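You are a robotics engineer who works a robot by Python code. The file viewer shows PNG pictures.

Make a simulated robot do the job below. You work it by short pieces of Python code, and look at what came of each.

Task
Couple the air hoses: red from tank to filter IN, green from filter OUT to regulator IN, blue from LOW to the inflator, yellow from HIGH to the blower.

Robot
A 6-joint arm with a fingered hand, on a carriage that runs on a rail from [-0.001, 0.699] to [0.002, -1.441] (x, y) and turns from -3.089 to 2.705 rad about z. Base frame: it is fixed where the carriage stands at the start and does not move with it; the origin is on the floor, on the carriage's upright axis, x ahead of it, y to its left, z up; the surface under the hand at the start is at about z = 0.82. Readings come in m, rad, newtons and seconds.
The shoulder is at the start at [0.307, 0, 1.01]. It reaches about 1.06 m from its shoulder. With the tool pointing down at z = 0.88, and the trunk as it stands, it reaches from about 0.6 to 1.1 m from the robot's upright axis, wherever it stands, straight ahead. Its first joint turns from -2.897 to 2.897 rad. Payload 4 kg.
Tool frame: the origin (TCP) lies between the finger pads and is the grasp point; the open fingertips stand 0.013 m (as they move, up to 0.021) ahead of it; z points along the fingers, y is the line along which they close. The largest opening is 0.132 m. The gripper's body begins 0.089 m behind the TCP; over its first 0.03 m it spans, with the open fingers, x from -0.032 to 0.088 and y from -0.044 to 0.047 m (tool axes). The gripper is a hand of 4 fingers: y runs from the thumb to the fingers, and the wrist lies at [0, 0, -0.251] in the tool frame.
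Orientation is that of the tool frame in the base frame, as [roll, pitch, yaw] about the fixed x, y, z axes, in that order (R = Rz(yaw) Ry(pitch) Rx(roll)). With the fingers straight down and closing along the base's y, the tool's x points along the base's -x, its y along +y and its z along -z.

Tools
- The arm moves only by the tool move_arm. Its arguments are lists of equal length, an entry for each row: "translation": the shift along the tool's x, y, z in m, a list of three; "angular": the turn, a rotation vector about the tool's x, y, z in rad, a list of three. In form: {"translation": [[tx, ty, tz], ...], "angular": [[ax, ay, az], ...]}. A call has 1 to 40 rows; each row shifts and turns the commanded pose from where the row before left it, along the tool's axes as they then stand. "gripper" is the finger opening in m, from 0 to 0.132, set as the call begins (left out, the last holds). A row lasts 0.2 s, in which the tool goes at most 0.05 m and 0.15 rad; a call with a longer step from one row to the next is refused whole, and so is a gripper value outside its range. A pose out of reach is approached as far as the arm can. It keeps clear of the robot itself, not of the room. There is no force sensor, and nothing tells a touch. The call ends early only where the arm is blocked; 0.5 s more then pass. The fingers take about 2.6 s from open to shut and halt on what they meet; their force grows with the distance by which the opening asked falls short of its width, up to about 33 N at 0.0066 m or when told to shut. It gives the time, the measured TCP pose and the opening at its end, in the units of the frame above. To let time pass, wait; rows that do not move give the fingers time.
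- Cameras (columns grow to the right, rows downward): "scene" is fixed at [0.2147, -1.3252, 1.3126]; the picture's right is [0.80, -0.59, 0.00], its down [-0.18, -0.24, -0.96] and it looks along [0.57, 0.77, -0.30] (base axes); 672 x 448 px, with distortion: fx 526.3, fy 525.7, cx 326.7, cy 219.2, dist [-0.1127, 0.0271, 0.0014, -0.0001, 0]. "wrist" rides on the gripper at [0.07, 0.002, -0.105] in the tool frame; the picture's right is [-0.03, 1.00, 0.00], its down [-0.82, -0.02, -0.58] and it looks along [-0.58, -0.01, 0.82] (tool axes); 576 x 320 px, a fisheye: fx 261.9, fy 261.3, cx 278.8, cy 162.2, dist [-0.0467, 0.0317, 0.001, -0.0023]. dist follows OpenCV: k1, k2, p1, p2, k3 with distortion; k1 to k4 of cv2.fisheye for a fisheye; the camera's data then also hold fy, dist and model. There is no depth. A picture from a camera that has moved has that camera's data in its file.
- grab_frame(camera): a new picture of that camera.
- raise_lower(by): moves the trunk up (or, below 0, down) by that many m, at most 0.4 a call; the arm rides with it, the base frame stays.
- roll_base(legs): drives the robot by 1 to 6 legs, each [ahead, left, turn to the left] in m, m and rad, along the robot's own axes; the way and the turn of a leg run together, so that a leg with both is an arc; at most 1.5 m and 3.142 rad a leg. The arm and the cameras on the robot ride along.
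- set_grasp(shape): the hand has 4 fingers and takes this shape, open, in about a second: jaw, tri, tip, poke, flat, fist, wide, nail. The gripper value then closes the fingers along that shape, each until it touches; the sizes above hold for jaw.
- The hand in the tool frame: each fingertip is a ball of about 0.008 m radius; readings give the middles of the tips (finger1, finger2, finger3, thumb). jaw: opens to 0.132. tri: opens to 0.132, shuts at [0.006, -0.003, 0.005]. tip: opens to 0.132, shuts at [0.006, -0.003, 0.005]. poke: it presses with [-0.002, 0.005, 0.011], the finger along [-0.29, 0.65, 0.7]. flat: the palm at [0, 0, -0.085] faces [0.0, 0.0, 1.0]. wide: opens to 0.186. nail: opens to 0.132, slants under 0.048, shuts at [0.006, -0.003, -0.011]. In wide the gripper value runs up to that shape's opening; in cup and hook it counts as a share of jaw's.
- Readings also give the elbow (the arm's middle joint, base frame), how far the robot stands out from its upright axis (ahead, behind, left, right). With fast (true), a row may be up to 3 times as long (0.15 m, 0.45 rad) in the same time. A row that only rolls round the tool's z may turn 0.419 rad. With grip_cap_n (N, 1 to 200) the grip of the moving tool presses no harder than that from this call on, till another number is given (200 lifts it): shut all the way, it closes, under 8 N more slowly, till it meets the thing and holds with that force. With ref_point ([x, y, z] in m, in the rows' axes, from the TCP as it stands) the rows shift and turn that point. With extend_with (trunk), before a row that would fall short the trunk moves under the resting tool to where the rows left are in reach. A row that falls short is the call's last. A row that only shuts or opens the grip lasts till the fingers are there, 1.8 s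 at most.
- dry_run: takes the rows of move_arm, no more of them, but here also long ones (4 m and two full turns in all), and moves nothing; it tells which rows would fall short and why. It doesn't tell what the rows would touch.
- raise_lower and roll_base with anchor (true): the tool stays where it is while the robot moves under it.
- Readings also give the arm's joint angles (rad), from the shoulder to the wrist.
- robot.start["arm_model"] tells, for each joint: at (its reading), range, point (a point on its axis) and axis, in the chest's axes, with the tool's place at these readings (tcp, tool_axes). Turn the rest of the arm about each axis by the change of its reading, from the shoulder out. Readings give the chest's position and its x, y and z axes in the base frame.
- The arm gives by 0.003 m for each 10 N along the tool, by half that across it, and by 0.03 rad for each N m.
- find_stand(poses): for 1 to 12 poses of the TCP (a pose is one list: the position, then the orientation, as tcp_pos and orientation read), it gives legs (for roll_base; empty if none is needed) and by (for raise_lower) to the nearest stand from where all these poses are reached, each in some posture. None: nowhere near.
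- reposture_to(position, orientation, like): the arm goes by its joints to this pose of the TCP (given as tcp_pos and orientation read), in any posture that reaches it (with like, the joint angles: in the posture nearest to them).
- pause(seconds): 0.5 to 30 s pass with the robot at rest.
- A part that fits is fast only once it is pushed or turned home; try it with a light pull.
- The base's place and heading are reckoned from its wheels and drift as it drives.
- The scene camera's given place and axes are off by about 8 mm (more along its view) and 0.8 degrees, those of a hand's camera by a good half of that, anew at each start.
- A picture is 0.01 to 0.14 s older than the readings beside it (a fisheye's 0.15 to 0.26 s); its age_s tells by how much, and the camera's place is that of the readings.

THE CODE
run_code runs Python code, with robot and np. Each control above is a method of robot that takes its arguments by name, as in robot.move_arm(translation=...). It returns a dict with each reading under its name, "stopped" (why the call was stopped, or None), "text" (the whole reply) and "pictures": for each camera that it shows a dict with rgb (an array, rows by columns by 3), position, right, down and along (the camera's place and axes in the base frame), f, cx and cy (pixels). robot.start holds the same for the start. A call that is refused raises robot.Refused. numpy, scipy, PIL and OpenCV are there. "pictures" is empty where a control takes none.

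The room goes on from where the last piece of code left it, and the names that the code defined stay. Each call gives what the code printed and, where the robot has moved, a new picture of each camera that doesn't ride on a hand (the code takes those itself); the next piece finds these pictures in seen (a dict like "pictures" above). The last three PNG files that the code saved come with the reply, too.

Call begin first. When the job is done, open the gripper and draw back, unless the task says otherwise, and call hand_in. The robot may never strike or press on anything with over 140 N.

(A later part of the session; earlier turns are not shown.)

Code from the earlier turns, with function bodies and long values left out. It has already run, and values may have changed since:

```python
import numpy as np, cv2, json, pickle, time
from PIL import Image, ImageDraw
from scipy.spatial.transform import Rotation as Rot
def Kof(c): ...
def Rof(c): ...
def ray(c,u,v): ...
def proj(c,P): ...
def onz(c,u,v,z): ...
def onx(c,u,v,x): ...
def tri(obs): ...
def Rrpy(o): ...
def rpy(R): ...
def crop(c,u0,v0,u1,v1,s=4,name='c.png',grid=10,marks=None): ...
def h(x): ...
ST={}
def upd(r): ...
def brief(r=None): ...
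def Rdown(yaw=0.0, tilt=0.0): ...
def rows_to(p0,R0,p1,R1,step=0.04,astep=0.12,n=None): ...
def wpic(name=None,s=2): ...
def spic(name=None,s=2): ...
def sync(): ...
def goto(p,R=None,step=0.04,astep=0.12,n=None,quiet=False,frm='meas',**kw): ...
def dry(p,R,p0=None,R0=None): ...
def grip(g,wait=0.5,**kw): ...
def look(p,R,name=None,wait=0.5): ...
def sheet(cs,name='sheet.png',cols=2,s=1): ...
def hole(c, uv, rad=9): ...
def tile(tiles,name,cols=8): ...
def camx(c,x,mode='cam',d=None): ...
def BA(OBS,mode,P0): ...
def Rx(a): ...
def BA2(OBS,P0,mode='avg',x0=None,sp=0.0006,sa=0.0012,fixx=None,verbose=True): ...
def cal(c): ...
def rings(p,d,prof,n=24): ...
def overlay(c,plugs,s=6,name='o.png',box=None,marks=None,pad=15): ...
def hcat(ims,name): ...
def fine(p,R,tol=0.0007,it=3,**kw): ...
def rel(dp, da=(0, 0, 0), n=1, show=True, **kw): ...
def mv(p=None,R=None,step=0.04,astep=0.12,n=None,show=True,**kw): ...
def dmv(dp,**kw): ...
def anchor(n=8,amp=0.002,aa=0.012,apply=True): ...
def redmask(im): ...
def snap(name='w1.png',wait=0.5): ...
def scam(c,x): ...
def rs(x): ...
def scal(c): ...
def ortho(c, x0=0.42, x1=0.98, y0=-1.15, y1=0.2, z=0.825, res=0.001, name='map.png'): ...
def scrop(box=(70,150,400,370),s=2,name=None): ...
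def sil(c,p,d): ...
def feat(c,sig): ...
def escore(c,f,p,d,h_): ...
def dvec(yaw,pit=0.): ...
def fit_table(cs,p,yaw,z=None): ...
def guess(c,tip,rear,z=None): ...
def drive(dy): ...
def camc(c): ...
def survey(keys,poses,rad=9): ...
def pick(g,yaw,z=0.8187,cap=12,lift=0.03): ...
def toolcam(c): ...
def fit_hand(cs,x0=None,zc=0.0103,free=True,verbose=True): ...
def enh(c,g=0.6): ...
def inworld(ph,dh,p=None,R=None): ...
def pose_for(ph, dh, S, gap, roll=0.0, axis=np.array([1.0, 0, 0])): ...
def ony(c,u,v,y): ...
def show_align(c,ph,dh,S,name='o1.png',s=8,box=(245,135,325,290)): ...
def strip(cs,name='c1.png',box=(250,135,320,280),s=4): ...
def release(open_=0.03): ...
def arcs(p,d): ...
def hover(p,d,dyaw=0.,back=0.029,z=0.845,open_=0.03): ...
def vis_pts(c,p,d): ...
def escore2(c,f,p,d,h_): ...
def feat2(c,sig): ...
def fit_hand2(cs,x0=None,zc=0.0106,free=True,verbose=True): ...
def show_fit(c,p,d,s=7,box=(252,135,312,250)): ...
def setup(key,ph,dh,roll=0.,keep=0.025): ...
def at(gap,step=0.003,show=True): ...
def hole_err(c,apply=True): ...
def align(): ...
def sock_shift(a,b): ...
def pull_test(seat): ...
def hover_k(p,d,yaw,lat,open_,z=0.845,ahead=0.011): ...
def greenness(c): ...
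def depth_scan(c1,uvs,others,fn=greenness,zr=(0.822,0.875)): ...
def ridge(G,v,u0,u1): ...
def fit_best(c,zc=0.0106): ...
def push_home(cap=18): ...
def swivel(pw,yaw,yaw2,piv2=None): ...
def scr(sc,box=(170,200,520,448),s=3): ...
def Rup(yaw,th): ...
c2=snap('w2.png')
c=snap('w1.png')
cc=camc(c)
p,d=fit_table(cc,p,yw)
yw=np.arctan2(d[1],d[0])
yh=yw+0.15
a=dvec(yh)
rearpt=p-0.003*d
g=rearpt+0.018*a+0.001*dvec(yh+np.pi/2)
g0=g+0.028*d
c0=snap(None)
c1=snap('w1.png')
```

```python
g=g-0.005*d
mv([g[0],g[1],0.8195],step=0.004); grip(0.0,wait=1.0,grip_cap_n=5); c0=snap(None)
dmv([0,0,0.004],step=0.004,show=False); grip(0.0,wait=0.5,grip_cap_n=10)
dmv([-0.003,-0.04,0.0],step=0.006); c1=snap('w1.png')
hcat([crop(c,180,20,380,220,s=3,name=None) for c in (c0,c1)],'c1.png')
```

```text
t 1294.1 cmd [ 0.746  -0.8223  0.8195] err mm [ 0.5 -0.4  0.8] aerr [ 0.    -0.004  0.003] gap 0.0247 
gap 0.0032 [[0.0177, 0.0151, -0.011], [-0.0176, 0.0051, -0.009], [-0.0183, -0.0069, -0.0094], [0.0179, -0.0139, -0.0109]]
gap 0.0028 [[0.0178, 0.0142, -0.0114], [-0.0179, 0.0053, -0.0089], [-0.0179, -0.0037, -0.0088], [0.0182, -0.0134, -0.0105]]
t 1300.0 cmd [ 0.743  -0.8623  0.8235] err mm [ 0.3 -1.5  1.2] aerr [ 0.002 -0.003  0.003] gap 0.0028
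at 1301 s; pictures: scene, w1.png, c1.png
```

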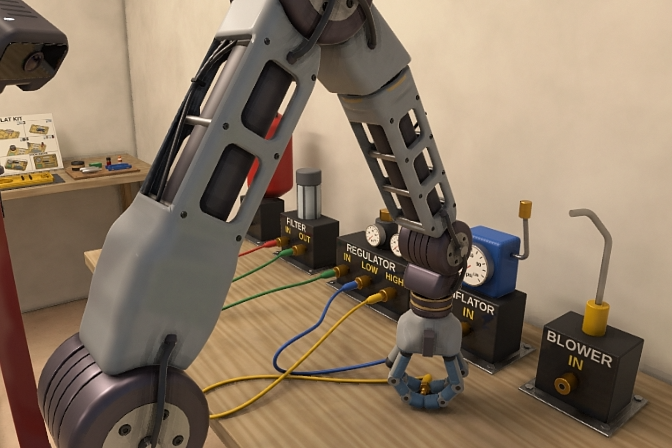

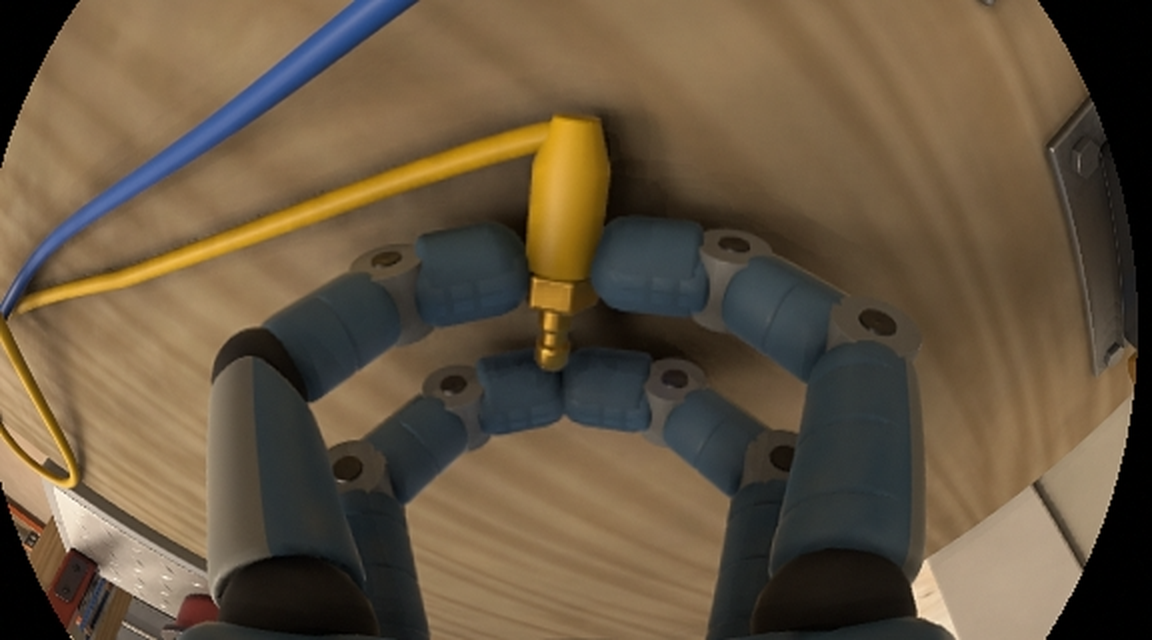

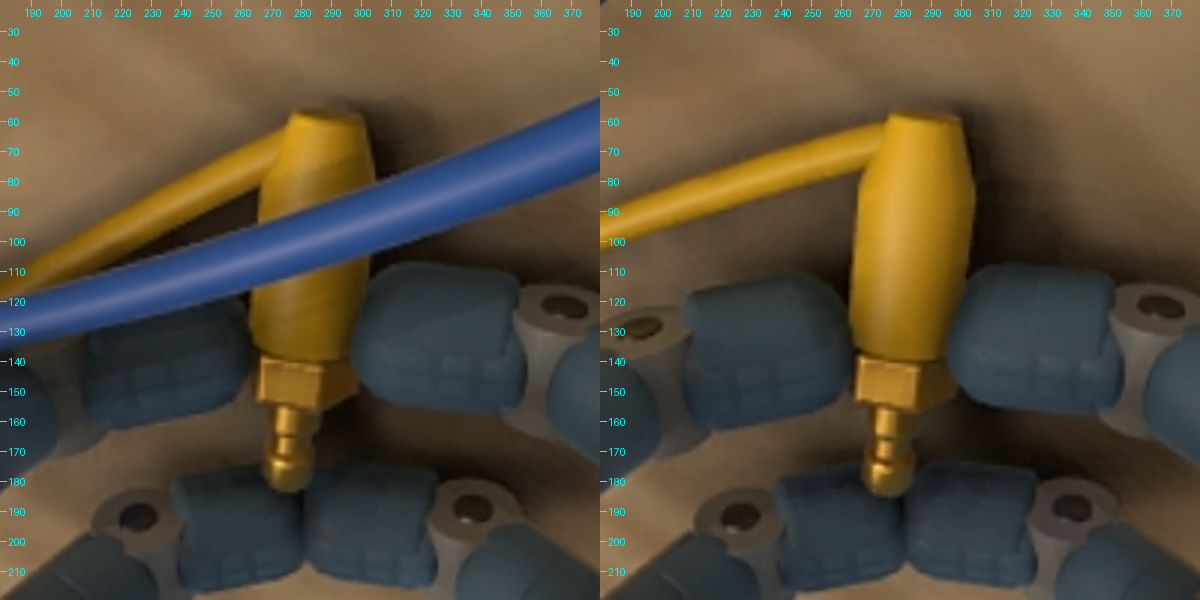

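```python
def atpiv(px,py,yaw,z=0.826,L=0.049,**kw):
    t=np.array([px,py,z])+L*dvec(yaw); return mv(t,Rdown(yaw),**kw)
atpiv(0.765,-0.89,-1.95,step=0.006,astep=0.05); s1=spic(); c0=wpic(None)
atpiv(0.745,-0.94,-1.4,step=0.006,astep=0.05); c1=snap('w1.png'); s2=spic()
hcat([scr(s,box=(180,260,560,448),s=2) for s in (s1,s2)],'s1.png')
```

```text
t 1303.5 cmd [ 0.7469 -0.9355  0.826 ] err mm [ 0.3 -0.6 -1.2] aerr [ 0.004 -0.006  0.003] gap 0.0028 
t 1306.2 cmd [ 0.7533 -0.9883  0.826 ] err mm [ 1.2 -0.1 -0.5] aerr [ 0.001 -0.006  0.001] gap 0.0028
at 1307 s; pictures: scene, w1.png, s1.png
```

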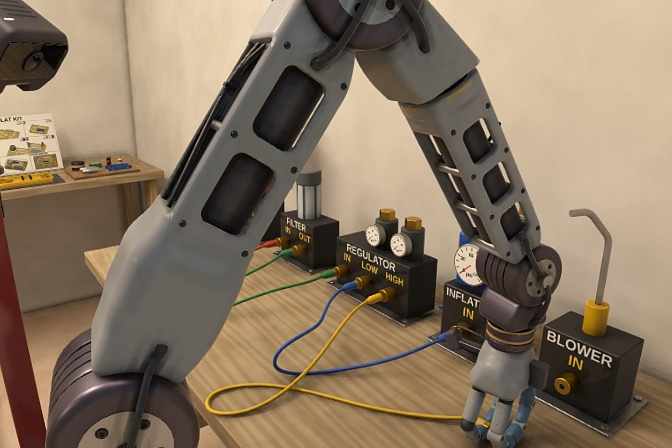

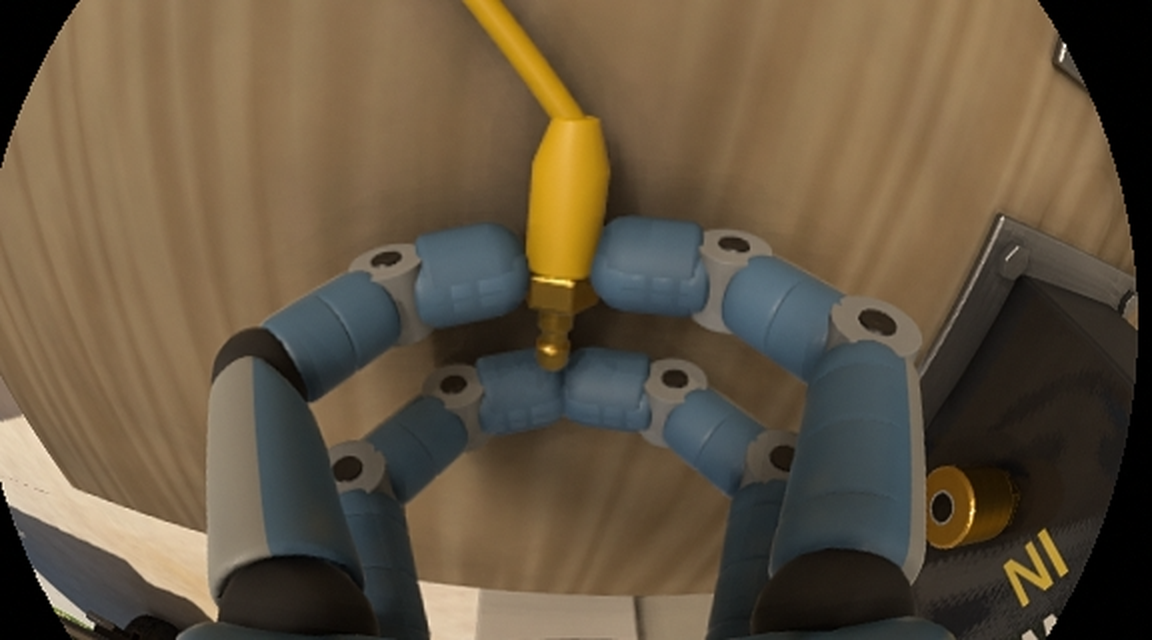

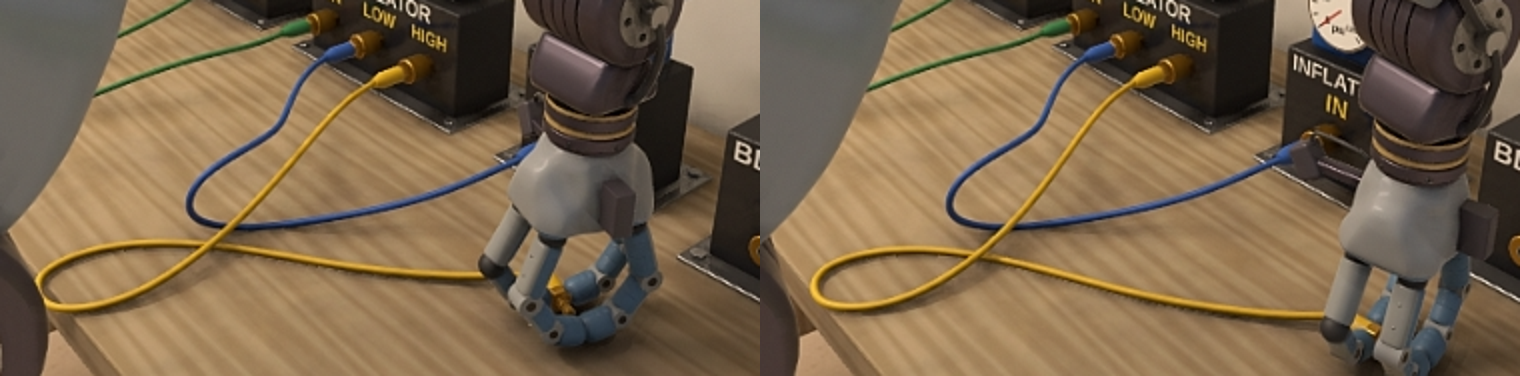

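```python
yaw=-0.85
atpiv(0.735,-0.945,yaw,z=0.824,step=0.005,astep=0.05); anchor(6)
atpiv(0.735,-0.945,yaw,z=0.8205,step=0.004); c0=snap(None)
grip(0.014,wait=0.5,grip_cap_n=5); grip(0.022,wait=0.5); c1=snap('w1.png')
hcat([crop(c,180,20,380,220,s=3,name=None) for c in (c0,c1)],'c1.png')
```

```text
t 1309.3 cmd [ 0.7673 -0.9818  0.824 ] err mm [ 0.1  1.3 -2. ] aerr [ 0.001 -0.004 -0.002] gap 0.0028 
anchor mean mm [ 1.24 -0.54 -1.25] rad [-0.0011 -0.0059  0.0011] sd [0.75 0.36 0.61] [0.0009 0.0015 0.0021]
t 1312.8 cmd [ 0.7673 -0.9818  0.8205] err mm [ 0.9  0.6 -0.9] aerr [ 0.001  0.    -0.002] gap 0.0028 
gap 0.0142 [[0.018, 0.0159, -0.0105], [-0.0183, 0.0149, -0.0099], [-0.0181, -0.0147, -0.0096], [0.0183, -0.0147, -0.0113]]
gap 0.0221 [[0.0177, 0.0193, -0.0104], [-0.0182, 0.0192, -0.0113], [-0.0181, -0.0191, -0.0115], [0.0185, -0.0194, -0.0108]]
at 1317 s; pictures: scene, w1.png, c1.png
```

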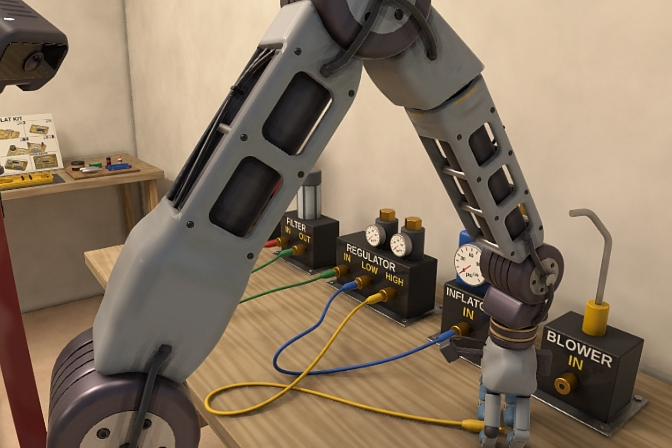

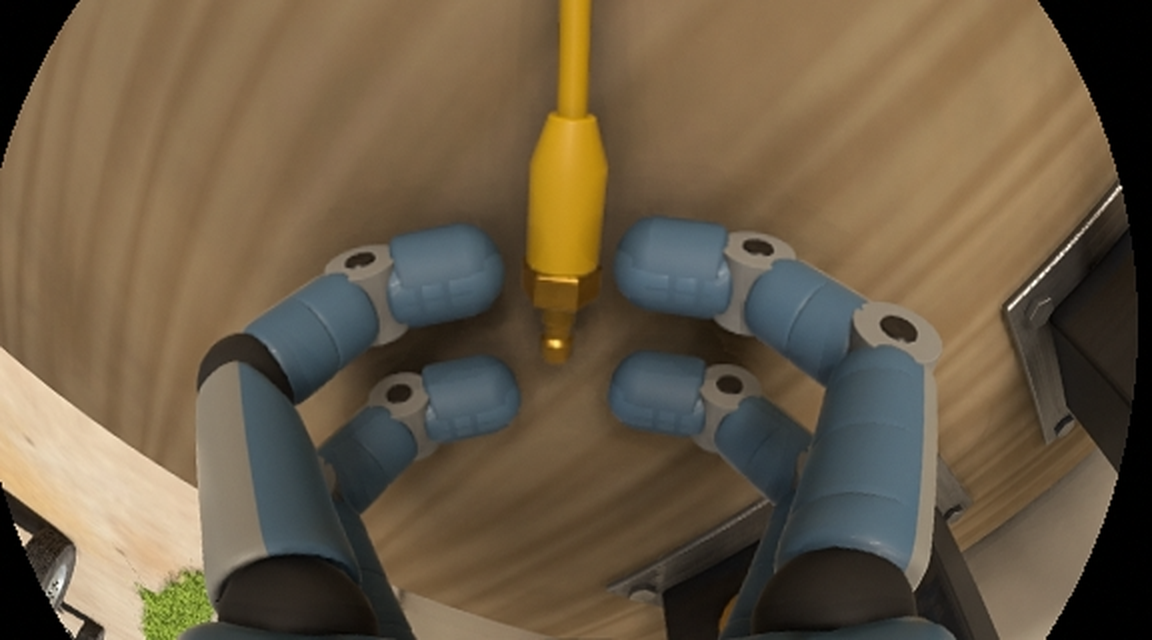

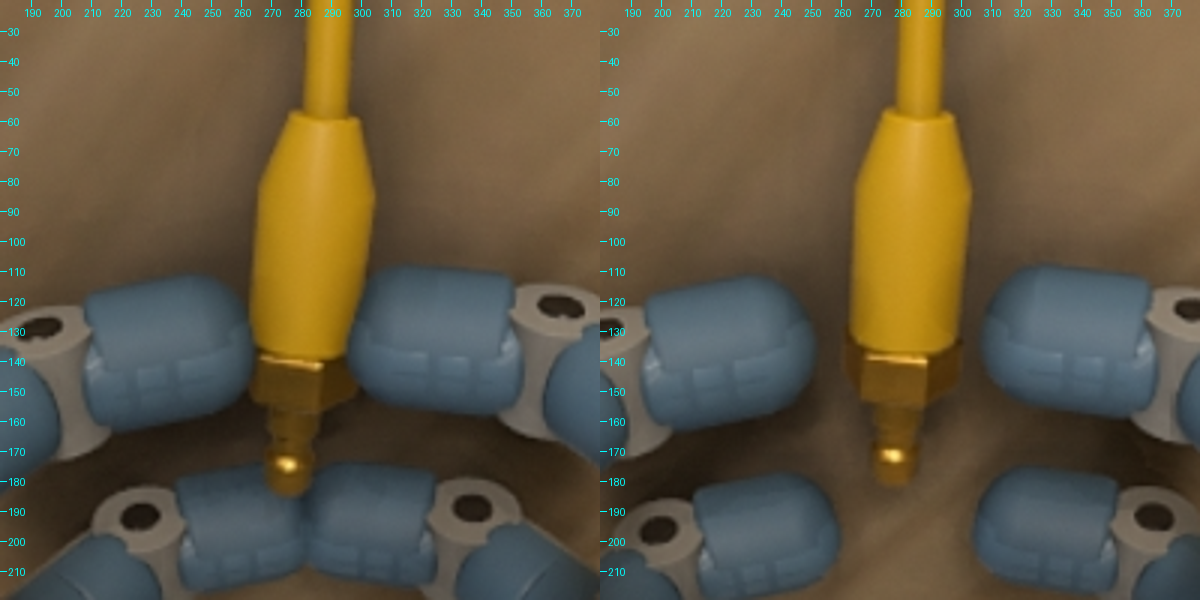

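```python
cc=camc(c1); p,yw=guess(cc,(277.5,180),(286,60)); p,d=fit_table(cc,p,yw); yw=np.arctan2(d[1],d[0])
g=p-0.029*d
dmv([0,0,0.002],show=False); mv([g[0],g[1],0.8225],Rdown(yw),step=0.006); c=snap(None)
p,d=fit_table(camc(c),p,yw); yw=np.arctan2(d[1],d[0]); g=p-0.0285*d; print(g-ST['cp'])
mv([g[0],g[1],0.8186],Rdown(yw),step=0.003); c0=snap(None)
grip(0.0,wait=1.0,grip_cap_n=5); c1=snap(None)
dmv([0,0,0.008],step=0.004,show=False); grip(0.0,wait=0.7,grip_cap_n=12)
dmv([0,0,0.022],step=0.008); c2=snap('w1.png')
hcat([crop(c,235,95,335,255,s=4,name=None) for c in (c0,c1,c2)],'c1.png')
ph,dh,xh=fit_best(c2)
```

```text
plug hexfront [ 0.7617 -0.9729  0.8288] yaw -0.942 score 0.651
t 1319.5 cmd [ 0.7446 -0.9494  0.8225] err mm [ 0.7 -0.7  2.6] aerr [-0.001 -0.002  0.004] gap 0.0221 
plug hexfront [ 0.7615 -0.9738  0.8288] yaw -0.946 score 0.674
[ 0.0002 -0.0012  0.0063]
t 1320.7 cmd [ 0.7449 -0.9507  0.8186] err mm [-2.1  0.4  0.1] aerr [ 0.002 -0.002 -0.001] gap 0.0221 
gap 0.0053 [[0.0174, 0.0075, -0.0101], [-0.0179, 0.014, -0.011], [-0.0178, -0.0136, -0.0112], [0.0165, -0.0099, -0.0097]]
gap 0.0039 [[0.0174, 0.0075, -0.0101], [-0.0182, 0.0134, -0.0109], [-0.0175, -0.0136, -0.0115], [0.0179, -0.0091, -0.0106]]
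t 1327.4 cmd [ 0.7449 -0.9507  0.8486] err mm [-1.4 -0.   1.3] aerr [ 0.002 -0.002 -0.001] gap 0.0038 
in hand: hexfront mm [28.2  1.2 11.1] tip [46.2  2.  11.8] yaw 0.041 pitch 0.039 score 0.617
at 1328 s; pictures: scene, w1.png, c1.png, o1.png
```

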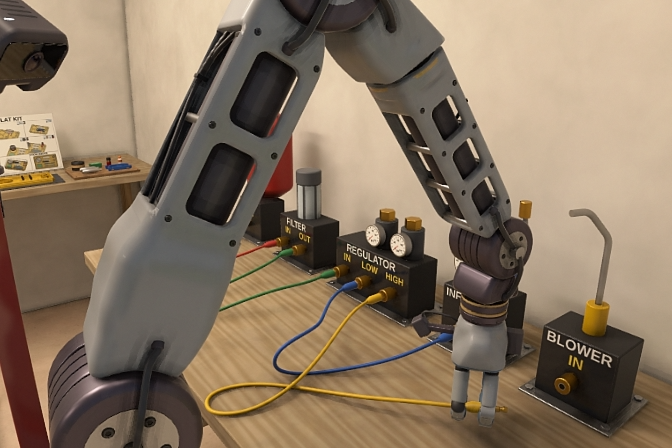

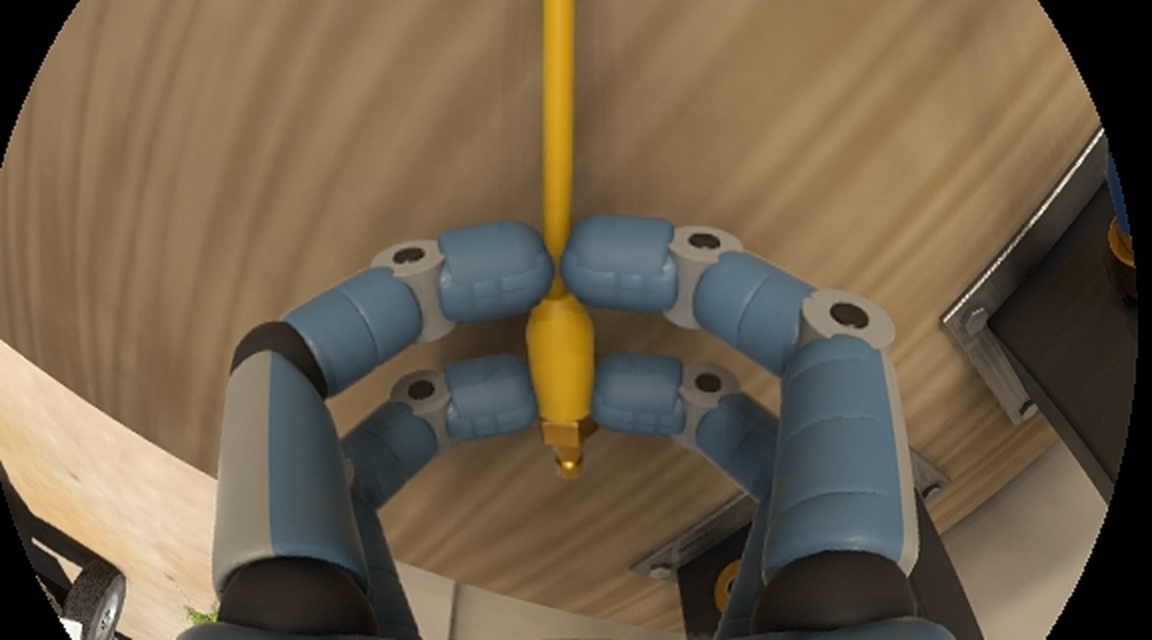

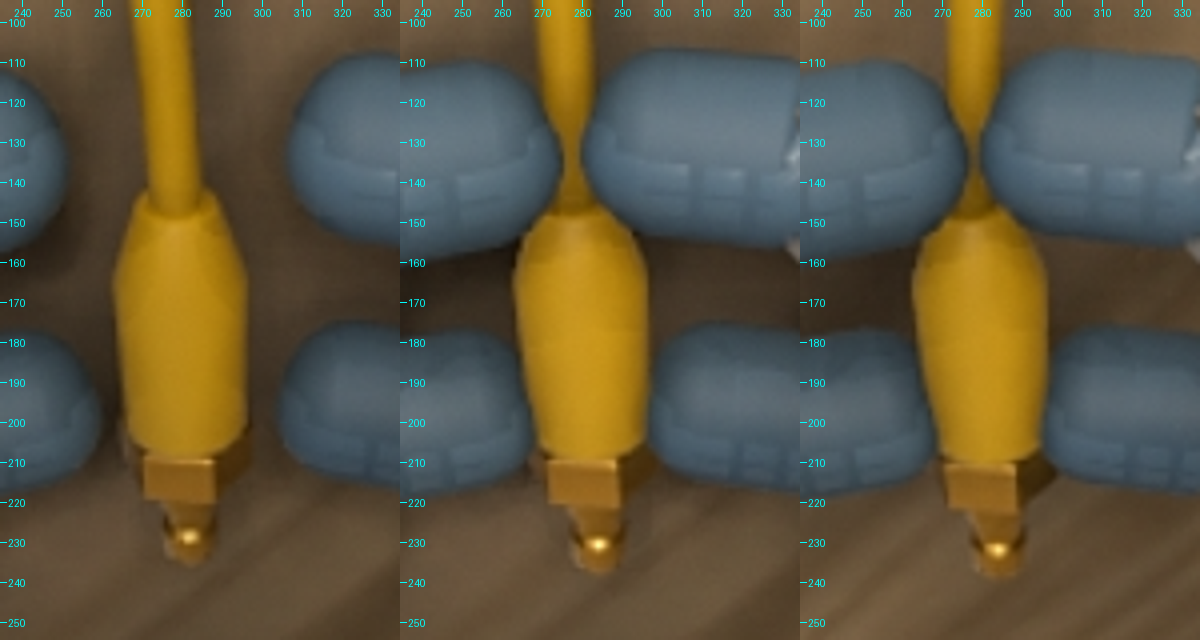

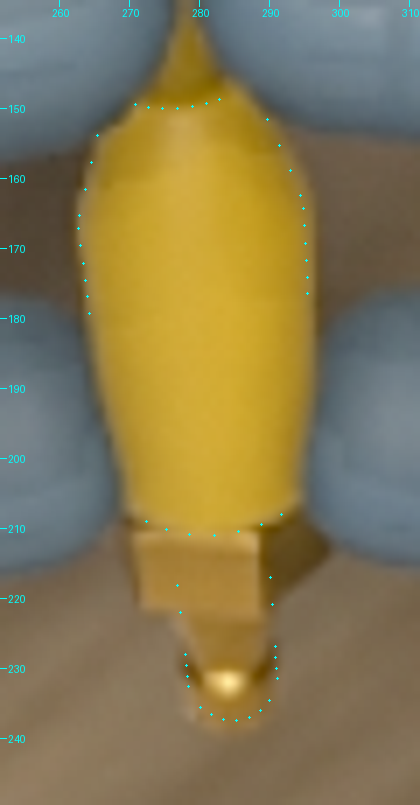

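```python
def Rroll(yaw,r): return Rot.from_rotvec(r*dvec(yaw)).as_matrix()@Rdown(yaw)
mv([0.73,-1.02,0.89],Rroll(-0.7,-0.3),step=0.008,astep=0.05); s1=spic()
mv([0.72,-1.08,0.91],Rroll(-0.45,-0.6),step=0.006,astep=0.05); c=snap('w1.png'); s2=spic()
hcat([scr(s,box=(180,260,560,448),s=2) for s in (s1,s2)],'s1.png')
```

```text
t 1330.4 cmd [ 0.73 -1.02  0.89] err mm [0.1 1.3 0. ] aerr [0.006 0.004 0.002] gap 0.0033 
t 1332.9 cmd [ 0.72 -1.08  0.91] err mm [-1.4  0.4  0.8] aerr [0.005 0.005 0.002] gap 0.0032
at 1333 s; pictures: scene, w1.png, s1.png
```

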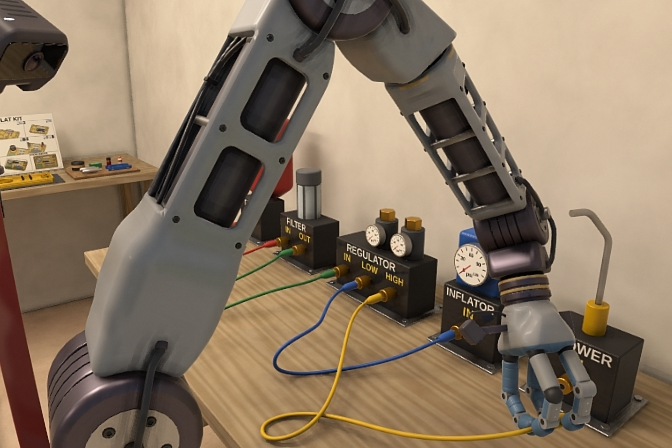

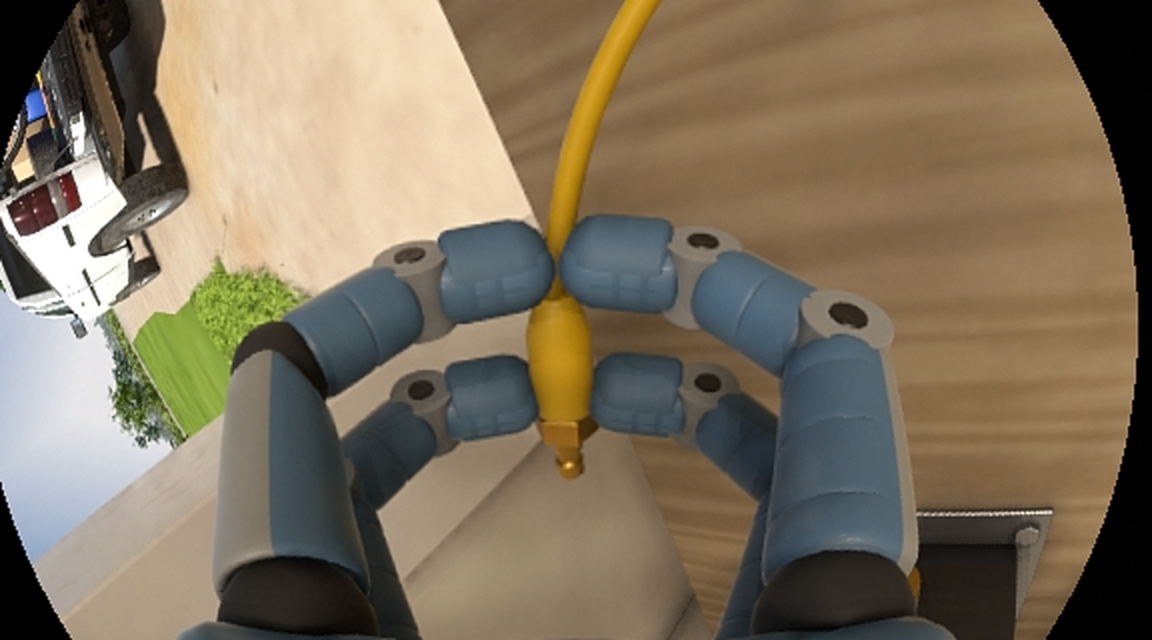

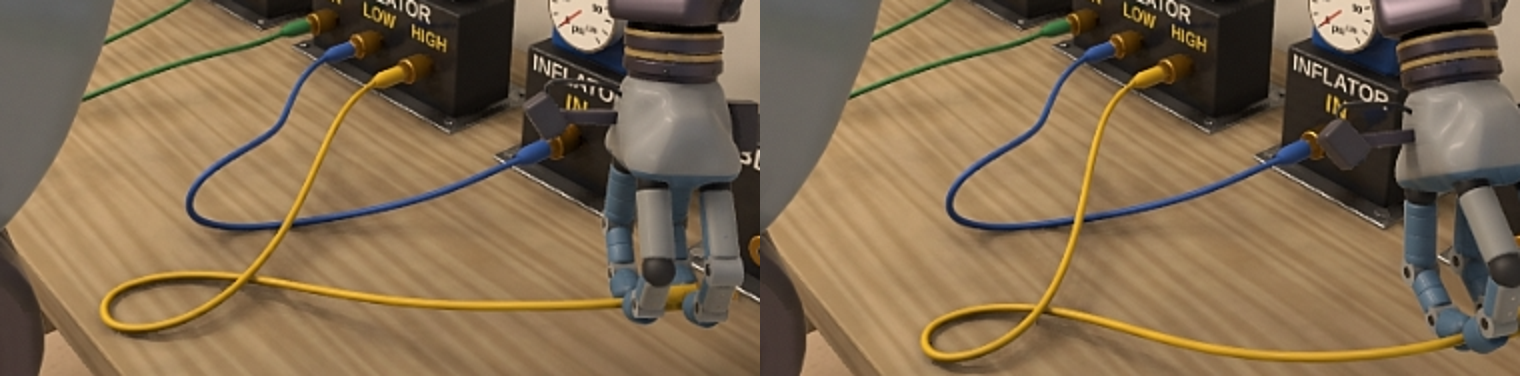

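```python
scr(s2,box=(245,370,385,448),s=8).save('s1.png')
sc=scal(s2); print(onz(sc,323,415,0.835),onz(sc,262,431,0.83))
```

```text
[ 0.5879 -0.8195  0.835 ] [ 0.5043 -0.7941  0.83  ]
at 1333 s; pictures: s1.png
```

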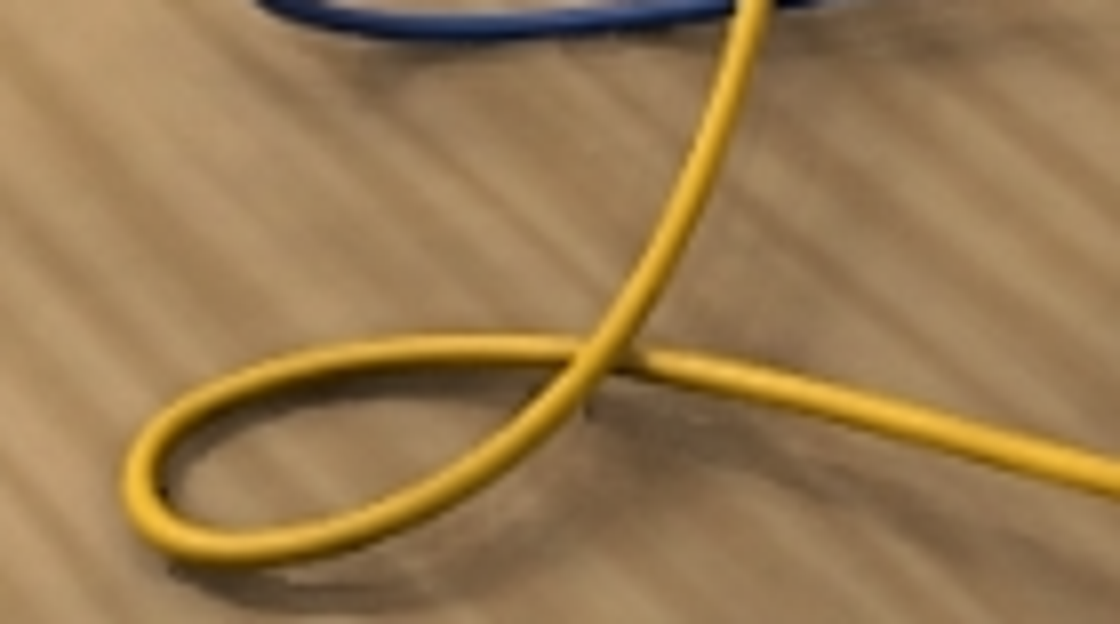

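```python
mv([0.72,-1.11,0.93],Rroll(-0.45,-0.75),step=0.005,astep=0.04); s1=spic()
mv([0.73,-1.13,0.96],Rroll(-0.45,-0.85),step=0.005,astep=0.04); c=snap('w1.png'); s2=spic()
hcat([scr(s,box=(180,260,560,448),s=2) for s in (s1,s2)],'s1.png')
```

```text
t 1335.3 cmd [ 0.72 -1.11  0.93] err mm [-0.8 -1.6 -0.4] aerr [0.007 0.001 0.006] gap 0.0032 
t 1337.2 cmd [ 0.73 -1.13  0.96] err mm [-1.1  0.6 -0.2] aerr [ 0.01   0.005 -0.002] gap 0.0032
at 1338 s; pictures: scene, w1.png, s1.png
```

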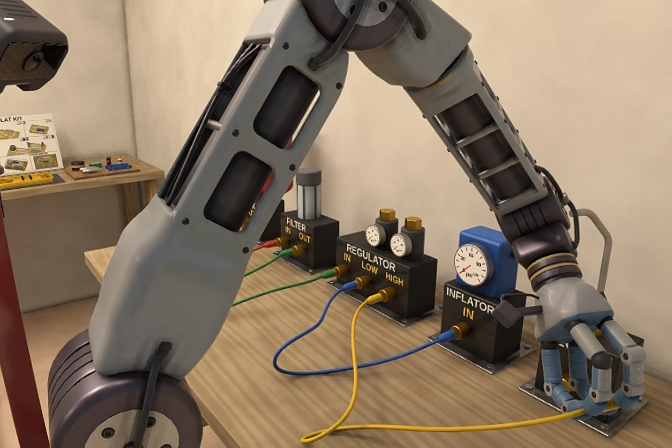

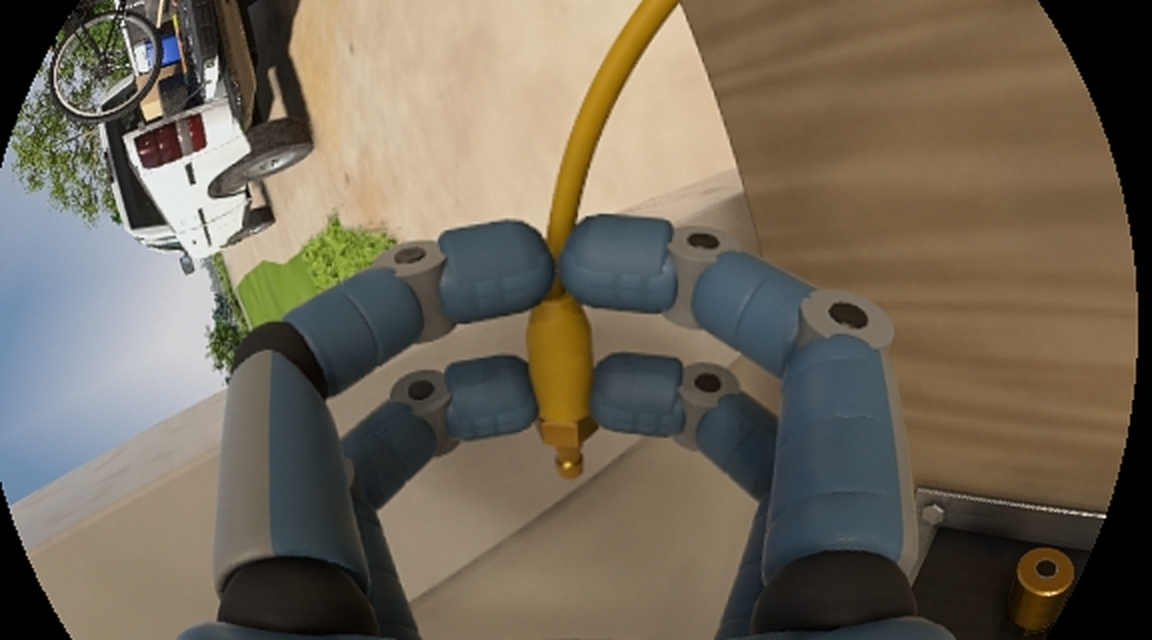

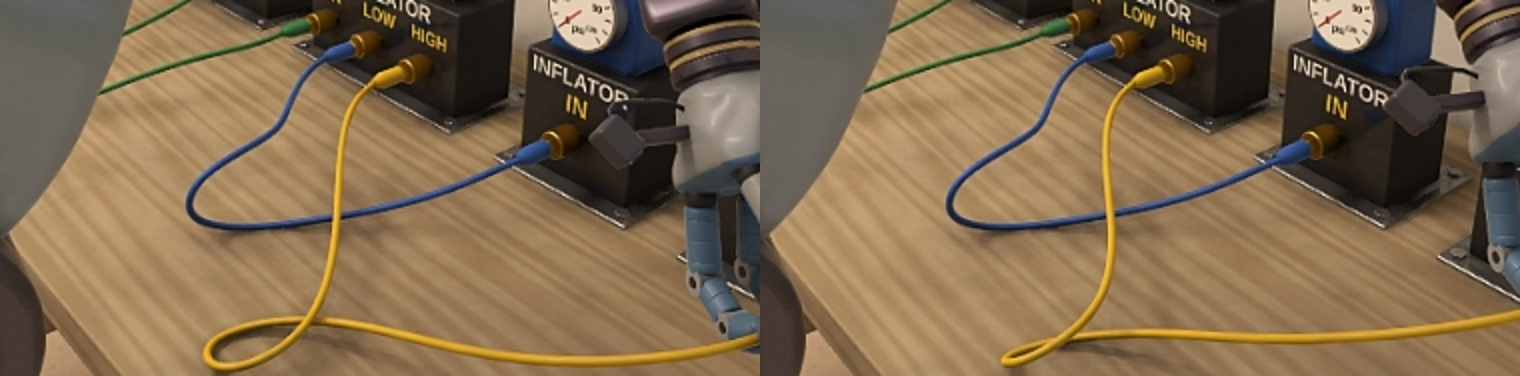

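```python
cc=camc(c)
for uv in [(371,86),(325,99),(100,197)]: print(uv,onz(cc,*uv,0.0))
mv([0.69,-1.14,0.96],Rroll(-0.35,-0.85),step=0.006,astep=0.04)
print(ST['r']['text'][-300:])
```

```text
(371, 86) [ 0.7898 -1.6706  0.    ]
(325, 99) [ 0.8078 -1.9739  0.    ]
(100, 197) [-0.1864  7.2616  0.    ]
t 1339.8 cmd [ 0.69 -1.14  0.96] err mm [-0.3  0.6 -0.5] aerr [0.006 0.001 0.   ] gap 0.0032 
s allow a turn about the tool's z of: [3.665, -2.094]
trunk travel left (down, up): [-0.324, 0.304]
robot x, y, heading: [0.0027, -0.8937, 0.021]
stands out: [0.814, 0.3, 1.824, 0.78]
chest position: [0.3083, -0.8871, 1.0108]
chest axes: [[0.9998, 0.021, 0.0], [-0.021, 0.9998, 0.0], [0.0, 0.0, 1.0]]
at 1340 s; pictures: scene
```

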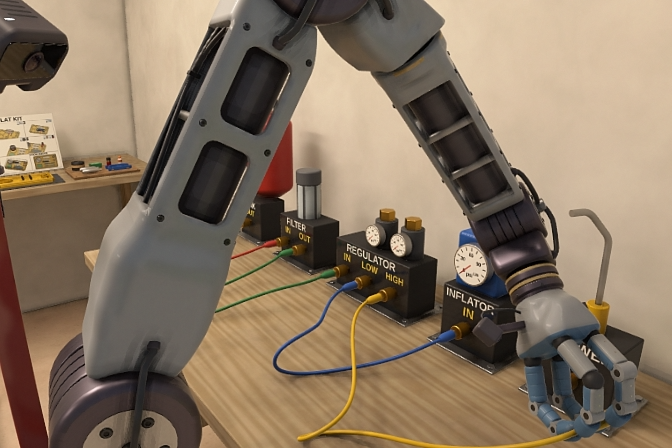

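```python
mv([0.69,-1.18,0.97],Rroll(-0.45,-1.0),step=0.005,astep=0.04); s1=spic()
mv([0.69,-1.22,0.98],Rroll(-0.55,-1.05),step=0.005,astep=0.04); c=snap('w1.png'); s2=spic()
hcat([scr(s,box=(180,260,560,448),s=2) for s in (s1,s2)],'s1.png')
```

```text
t 1341.9 cmd [ 0.69 -1.18  0.97] err mm [-0.4  0.2 -1.1] aerr [ 0.002  0.    -0.002] gap 0.0032 
t 1344.0 cmd [ 0.69 -1.22  0.98] err mm [-0.5  0.6 -0.7] aerr [0.008 0.001 0.005] gap 0.0031
at 1345 s; pictures: scene, w1.png, s1.png
```

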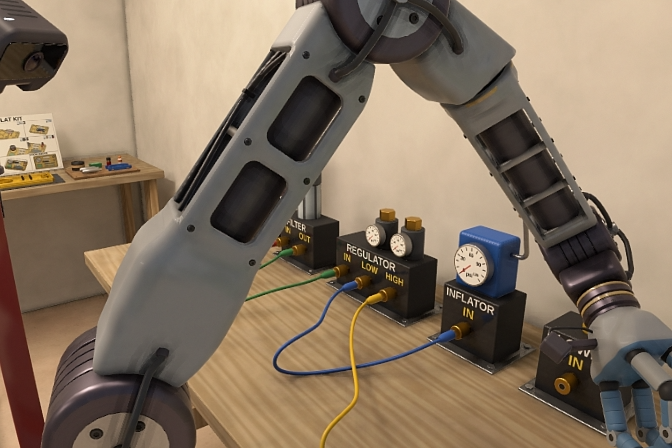

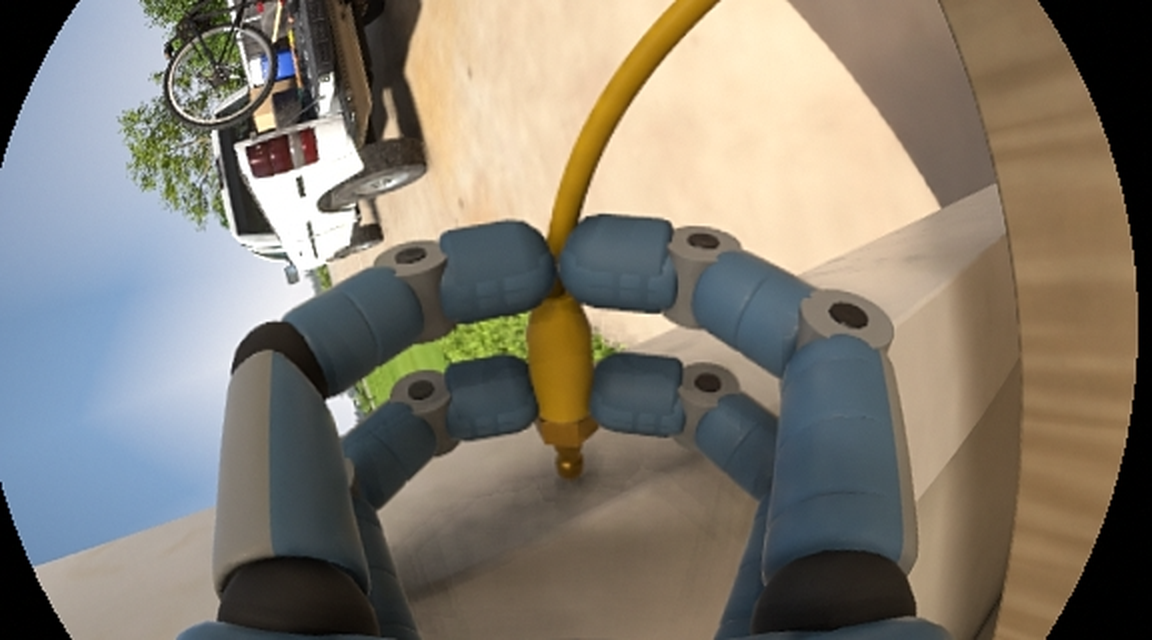

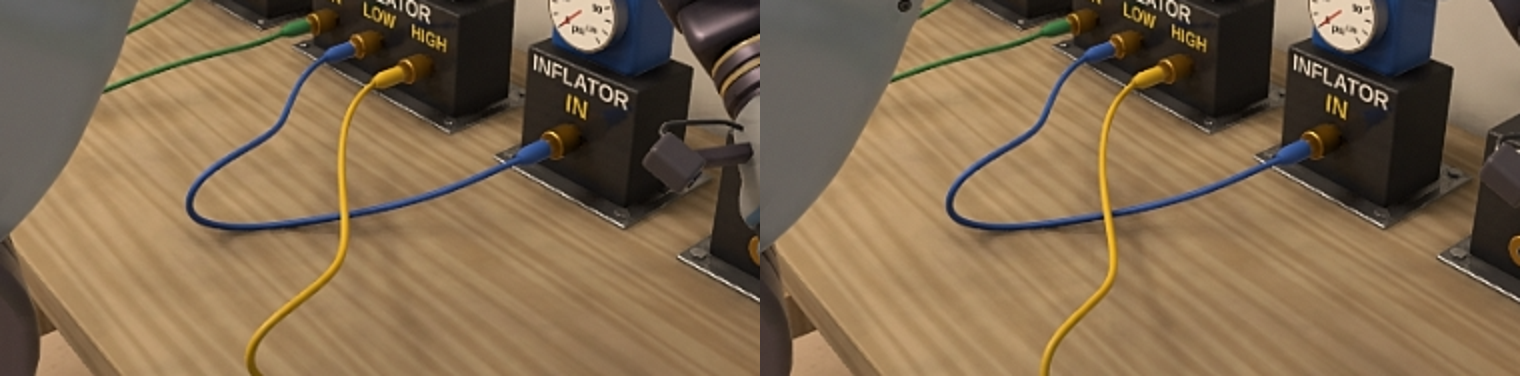

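```python
cn=camc(c)
mv([0.69,-1.15,0.96],Rroll(-0.45,-0.9),step=0.008,astep=0.04)
def bear(cam,uvs):
    out=[]
    for uv in uvs:
        q=onz(cam,*uv,cam['position'][2]-1.0); v=q-cam['position']
        # make sure ray direction is right
        u2=proj(cam,cam['position']+0.3*v/np.linalg.norm(v)); 
        if np.linalg.norm(np.ravel(u2)-np.array(uv))>3: v=-v
        out.append(np.arctan2(v[1],v[0]))
    return np.array(out)
for nm,u1,u2 in [('outer',[(371,85),(325,99)],[(498,92),(470,103)]),('corner',[(367,178),(208,300)],[(510,182),(458,250)])]:
    b1=bear(cc,u1); b2=bear(cn,u2); P1=cc['position'][:2]; P2=cn['position'][:2]
    t=np.linalg.solve(np.array([[np.cos(b1.mean()),-np.cos(b2.mean())],[np.sin(b1.mean()),-np.sin(b2.mean())]]),P2-P1)
    print(nm,b1,b2,P1,P2,P1+t[0]*np.array([np.cos(b1.mean()),np.sin(b1.mean())]))
```

```text
t 1347.1 cmd [ 0.69 -1.15  0.96] err mm [-0.8 -0.5 -2.1] aerr [0.007 0.003 0.002] gap 0.0031 
outer [-1.4378 -1.4568] [-1.326  -1.3454] [ 0.6991 -1.025 ] [ 0.6747 -1.1022] [ 0.7452 -1.3966]
corner [-0.9594 -0.9424] [-0.58   -0.6035] [ 0.6991 -1.025 ] [ 0.6747 -1.1022] [ 0.8276 -1.205 ]
at 1347 s; pictures: scene
```

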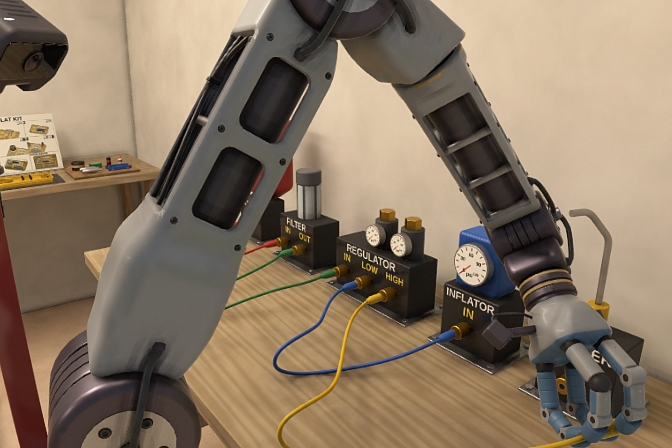

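```python
def mkcam(p,R):
    k=dict(cn); p0=c['cp']; R0=c['cR']; M=R@R0.T
    k['position']=np.array(p)+M@(cn['position']-p0)
    for n in ['right','down','along']: k[n]=M@np.array(cn[n])
    return k
V=[(mkcam([0.70,-0.95,1.08],Rdown(-0.9)),dict(outer=[(437,322),(355,530)],second=[(460,340),(410,490)],c1=[(512,362),(492,630)],c2=[(680,450),(700,560)])),
   (mkcam([0.78,-1.06,1.705],Rup(-1.1,1.2)),dict(outer=[(333,100),(335,200)],c1=[(518,100),(525,200)],c2=[(808,100),(812,200)])),
   (mkcam([0.71,-1.0,1.56],Rup(-1.1,1.15)),dict(outer=[(409,100),(410,200)],second=[(447,100),(449,200)],c1=[(577,100),(581,200)],c2=[(798,100),(805,200)])),
   (cc,dict(outer=[(742,170),(650,198)],second=[(745,195),(25,555)],c1=[(735,357),(415,600)])),
   (cn,dict(outer=[(997,185),(940,207)],second=[(1000,205),(895,315)],c1=[(1020,365),(915,500)]))]
for key in ['outer','second','c1','c2']:
    A=[];B=[]
    for cam,f in V:
        if key in f:
            for b in bear(cam,[(u/2,v/2) for u,v in f[key]]):
                n=np.array([-np.sin(b),np.cos(b)]); A.append(n); B.append(n@cam['position'][:2])
    x,*_=np.linalg.lstsq(np.array(A),np.array(B),rcond=None); print(key,x,np.round((np.array(A)@x-B)*1e3))
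```

```text
outer [ 0.7345 -1.2838] [-29.  -7.  -5.  -5.   5.   5.   1.   6.  12.  17.]
second [ 0.7467 -1.2219] [-29. -15.   3.   3.   4.   5.  24.   5.]
c1 [ 0.8368 -1.212 ] [-2. -3.  1. -2.  1. -0.  4.  2. -3.  2.]
c2 [ 1.0229 -1.1571] [-3. -1.  3.  2.  1. -1.]
at 1347 s; pictures: none, as the robot has not moved
```

```python
mv([0.72,-1.08,0.91],Rroll(-0.3,-0.4),step=0.008,astep=0.05); s1=spic()
mv([0.75,-1.02,0.88],Rroll(-0.1,0.3),step=0.008,astep=0.05); anchor(6); c=snap('w1.png'); s2=spic()
ph,dh,xh=fit_best(c)
```

```text
t 1350.1 cmd [ 0.72 -1.08  0.91] err mm [-1.7  0.8  0.8] aerr [ 0.007 -0.003  0.   ] gap 0.0031 
t 1353.7 cmd [ 0.75 -1.02  0.88] err mm [-0.6  1.6  0.2] aerr [ 0.003 -0.003  0.004] gap 0.0033 
anchor mean mm [-1.53  0.97  0.8 ] rad [0.0078 0.0018 0.0038] sd [0.55 0.65 0.7 ] [0.0037 0.0014 0.002 ]
in hand: hexfront mm [29.   1.  11.4] tip [47.   1.3 12.7] yaw 0.017 pitch 0.069 score 0.665
at 1358 s; pictures: scene, w1.png, o1.png
```

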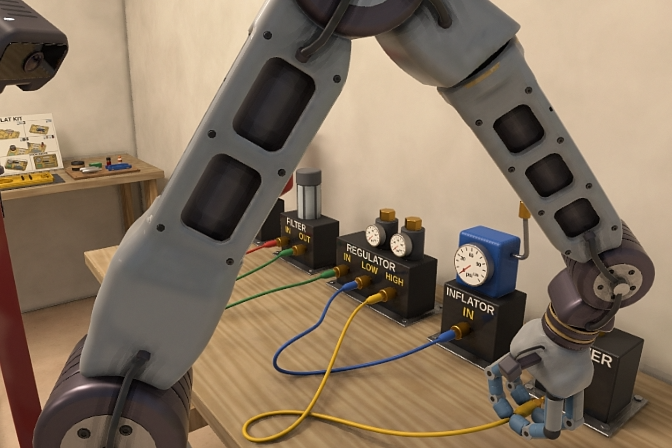

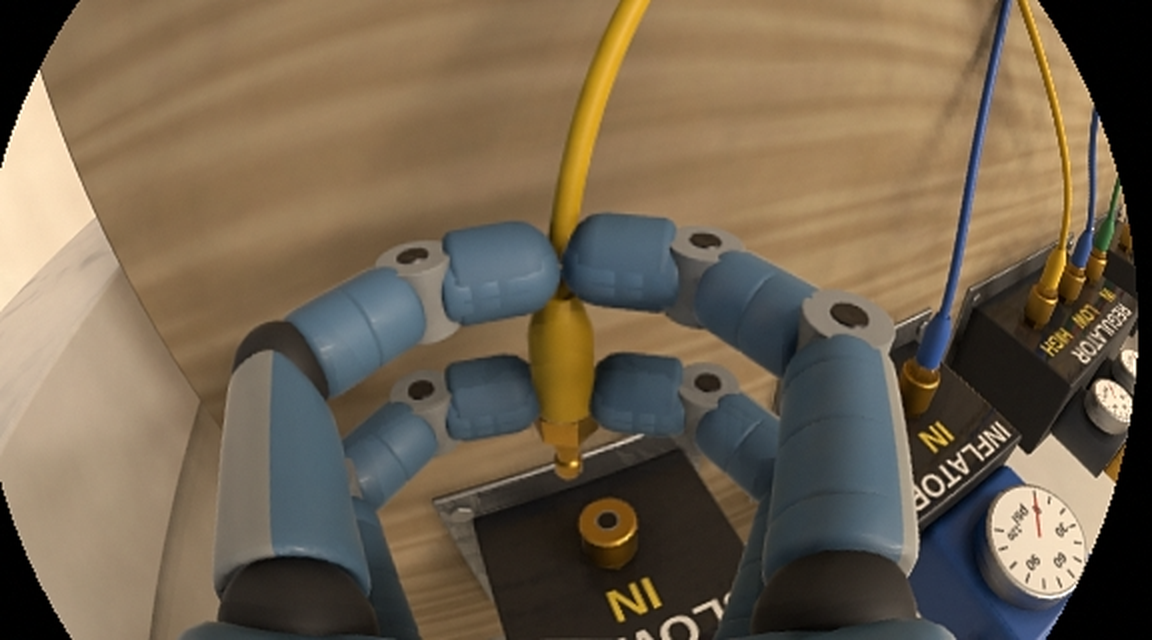

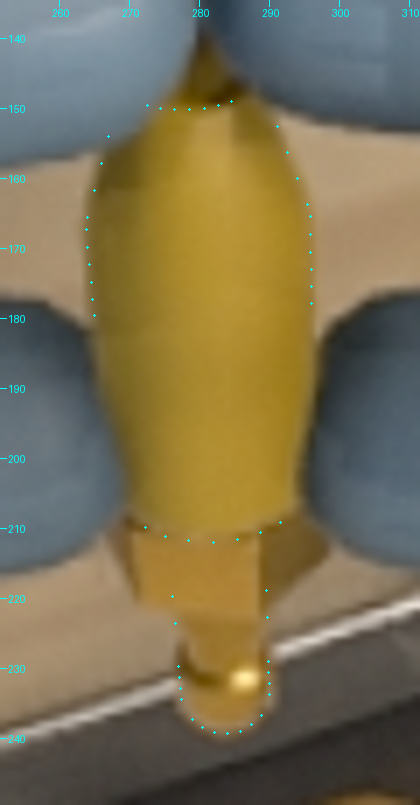

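```python
setup('blow',ph,dh,roll=0.35,keep=0.045)
at(0.045,step=0.008)
c=align(); strip([c])
Image.fromarray(spic()['rgb']).crop((430,150,672,448)).resize((726,894),Image.BICUBIC).save('s1.png')
```

```text
t 1359.2 cmd [ 0.7775 -1.0065  0.8581] err mm [-0.1 -0.2  0.1] aerr [-0.006  0.    -0.008] gap 0.0034 
anchor mean mm [ 0.01 -0.75  0.33] rad [-0.0055  0.0007 -0.0006] sd [0.64 0.29 0.71] [0.0028 0.0021 0.0029]
hole px [285.8391 254.5358] expected [284.9972 255.7912] area 190.5 -> mm [ 0.    0.85 -0.73]
t 1366.4 cmd [ 0.8105 -1.0065  0.8581] err mm [-0.7  0.   0.6] aerr [ 0.001 -0.004 -0.004] gap 0.0034 
hole px [286.2447 247.382 ] expected [284.5628 248.4836] area 216.875 -> mm [ 0.    1.26 -0.41]
t 1367.7 cmd [ 0.8125 -1.0052  0.8578] err mm [ 1.1  0.7 -0.5] aerr [ 0.001  0.    -0.003] gap 0.0034 
hole px [284.5063 247.014 ] expected [284.4485 246.562 ] area 232.0 -> mm [ 0.   -0.09  0.34]
at 1368 s; pictures: scene, w1.png, c1.png, s1.png
```

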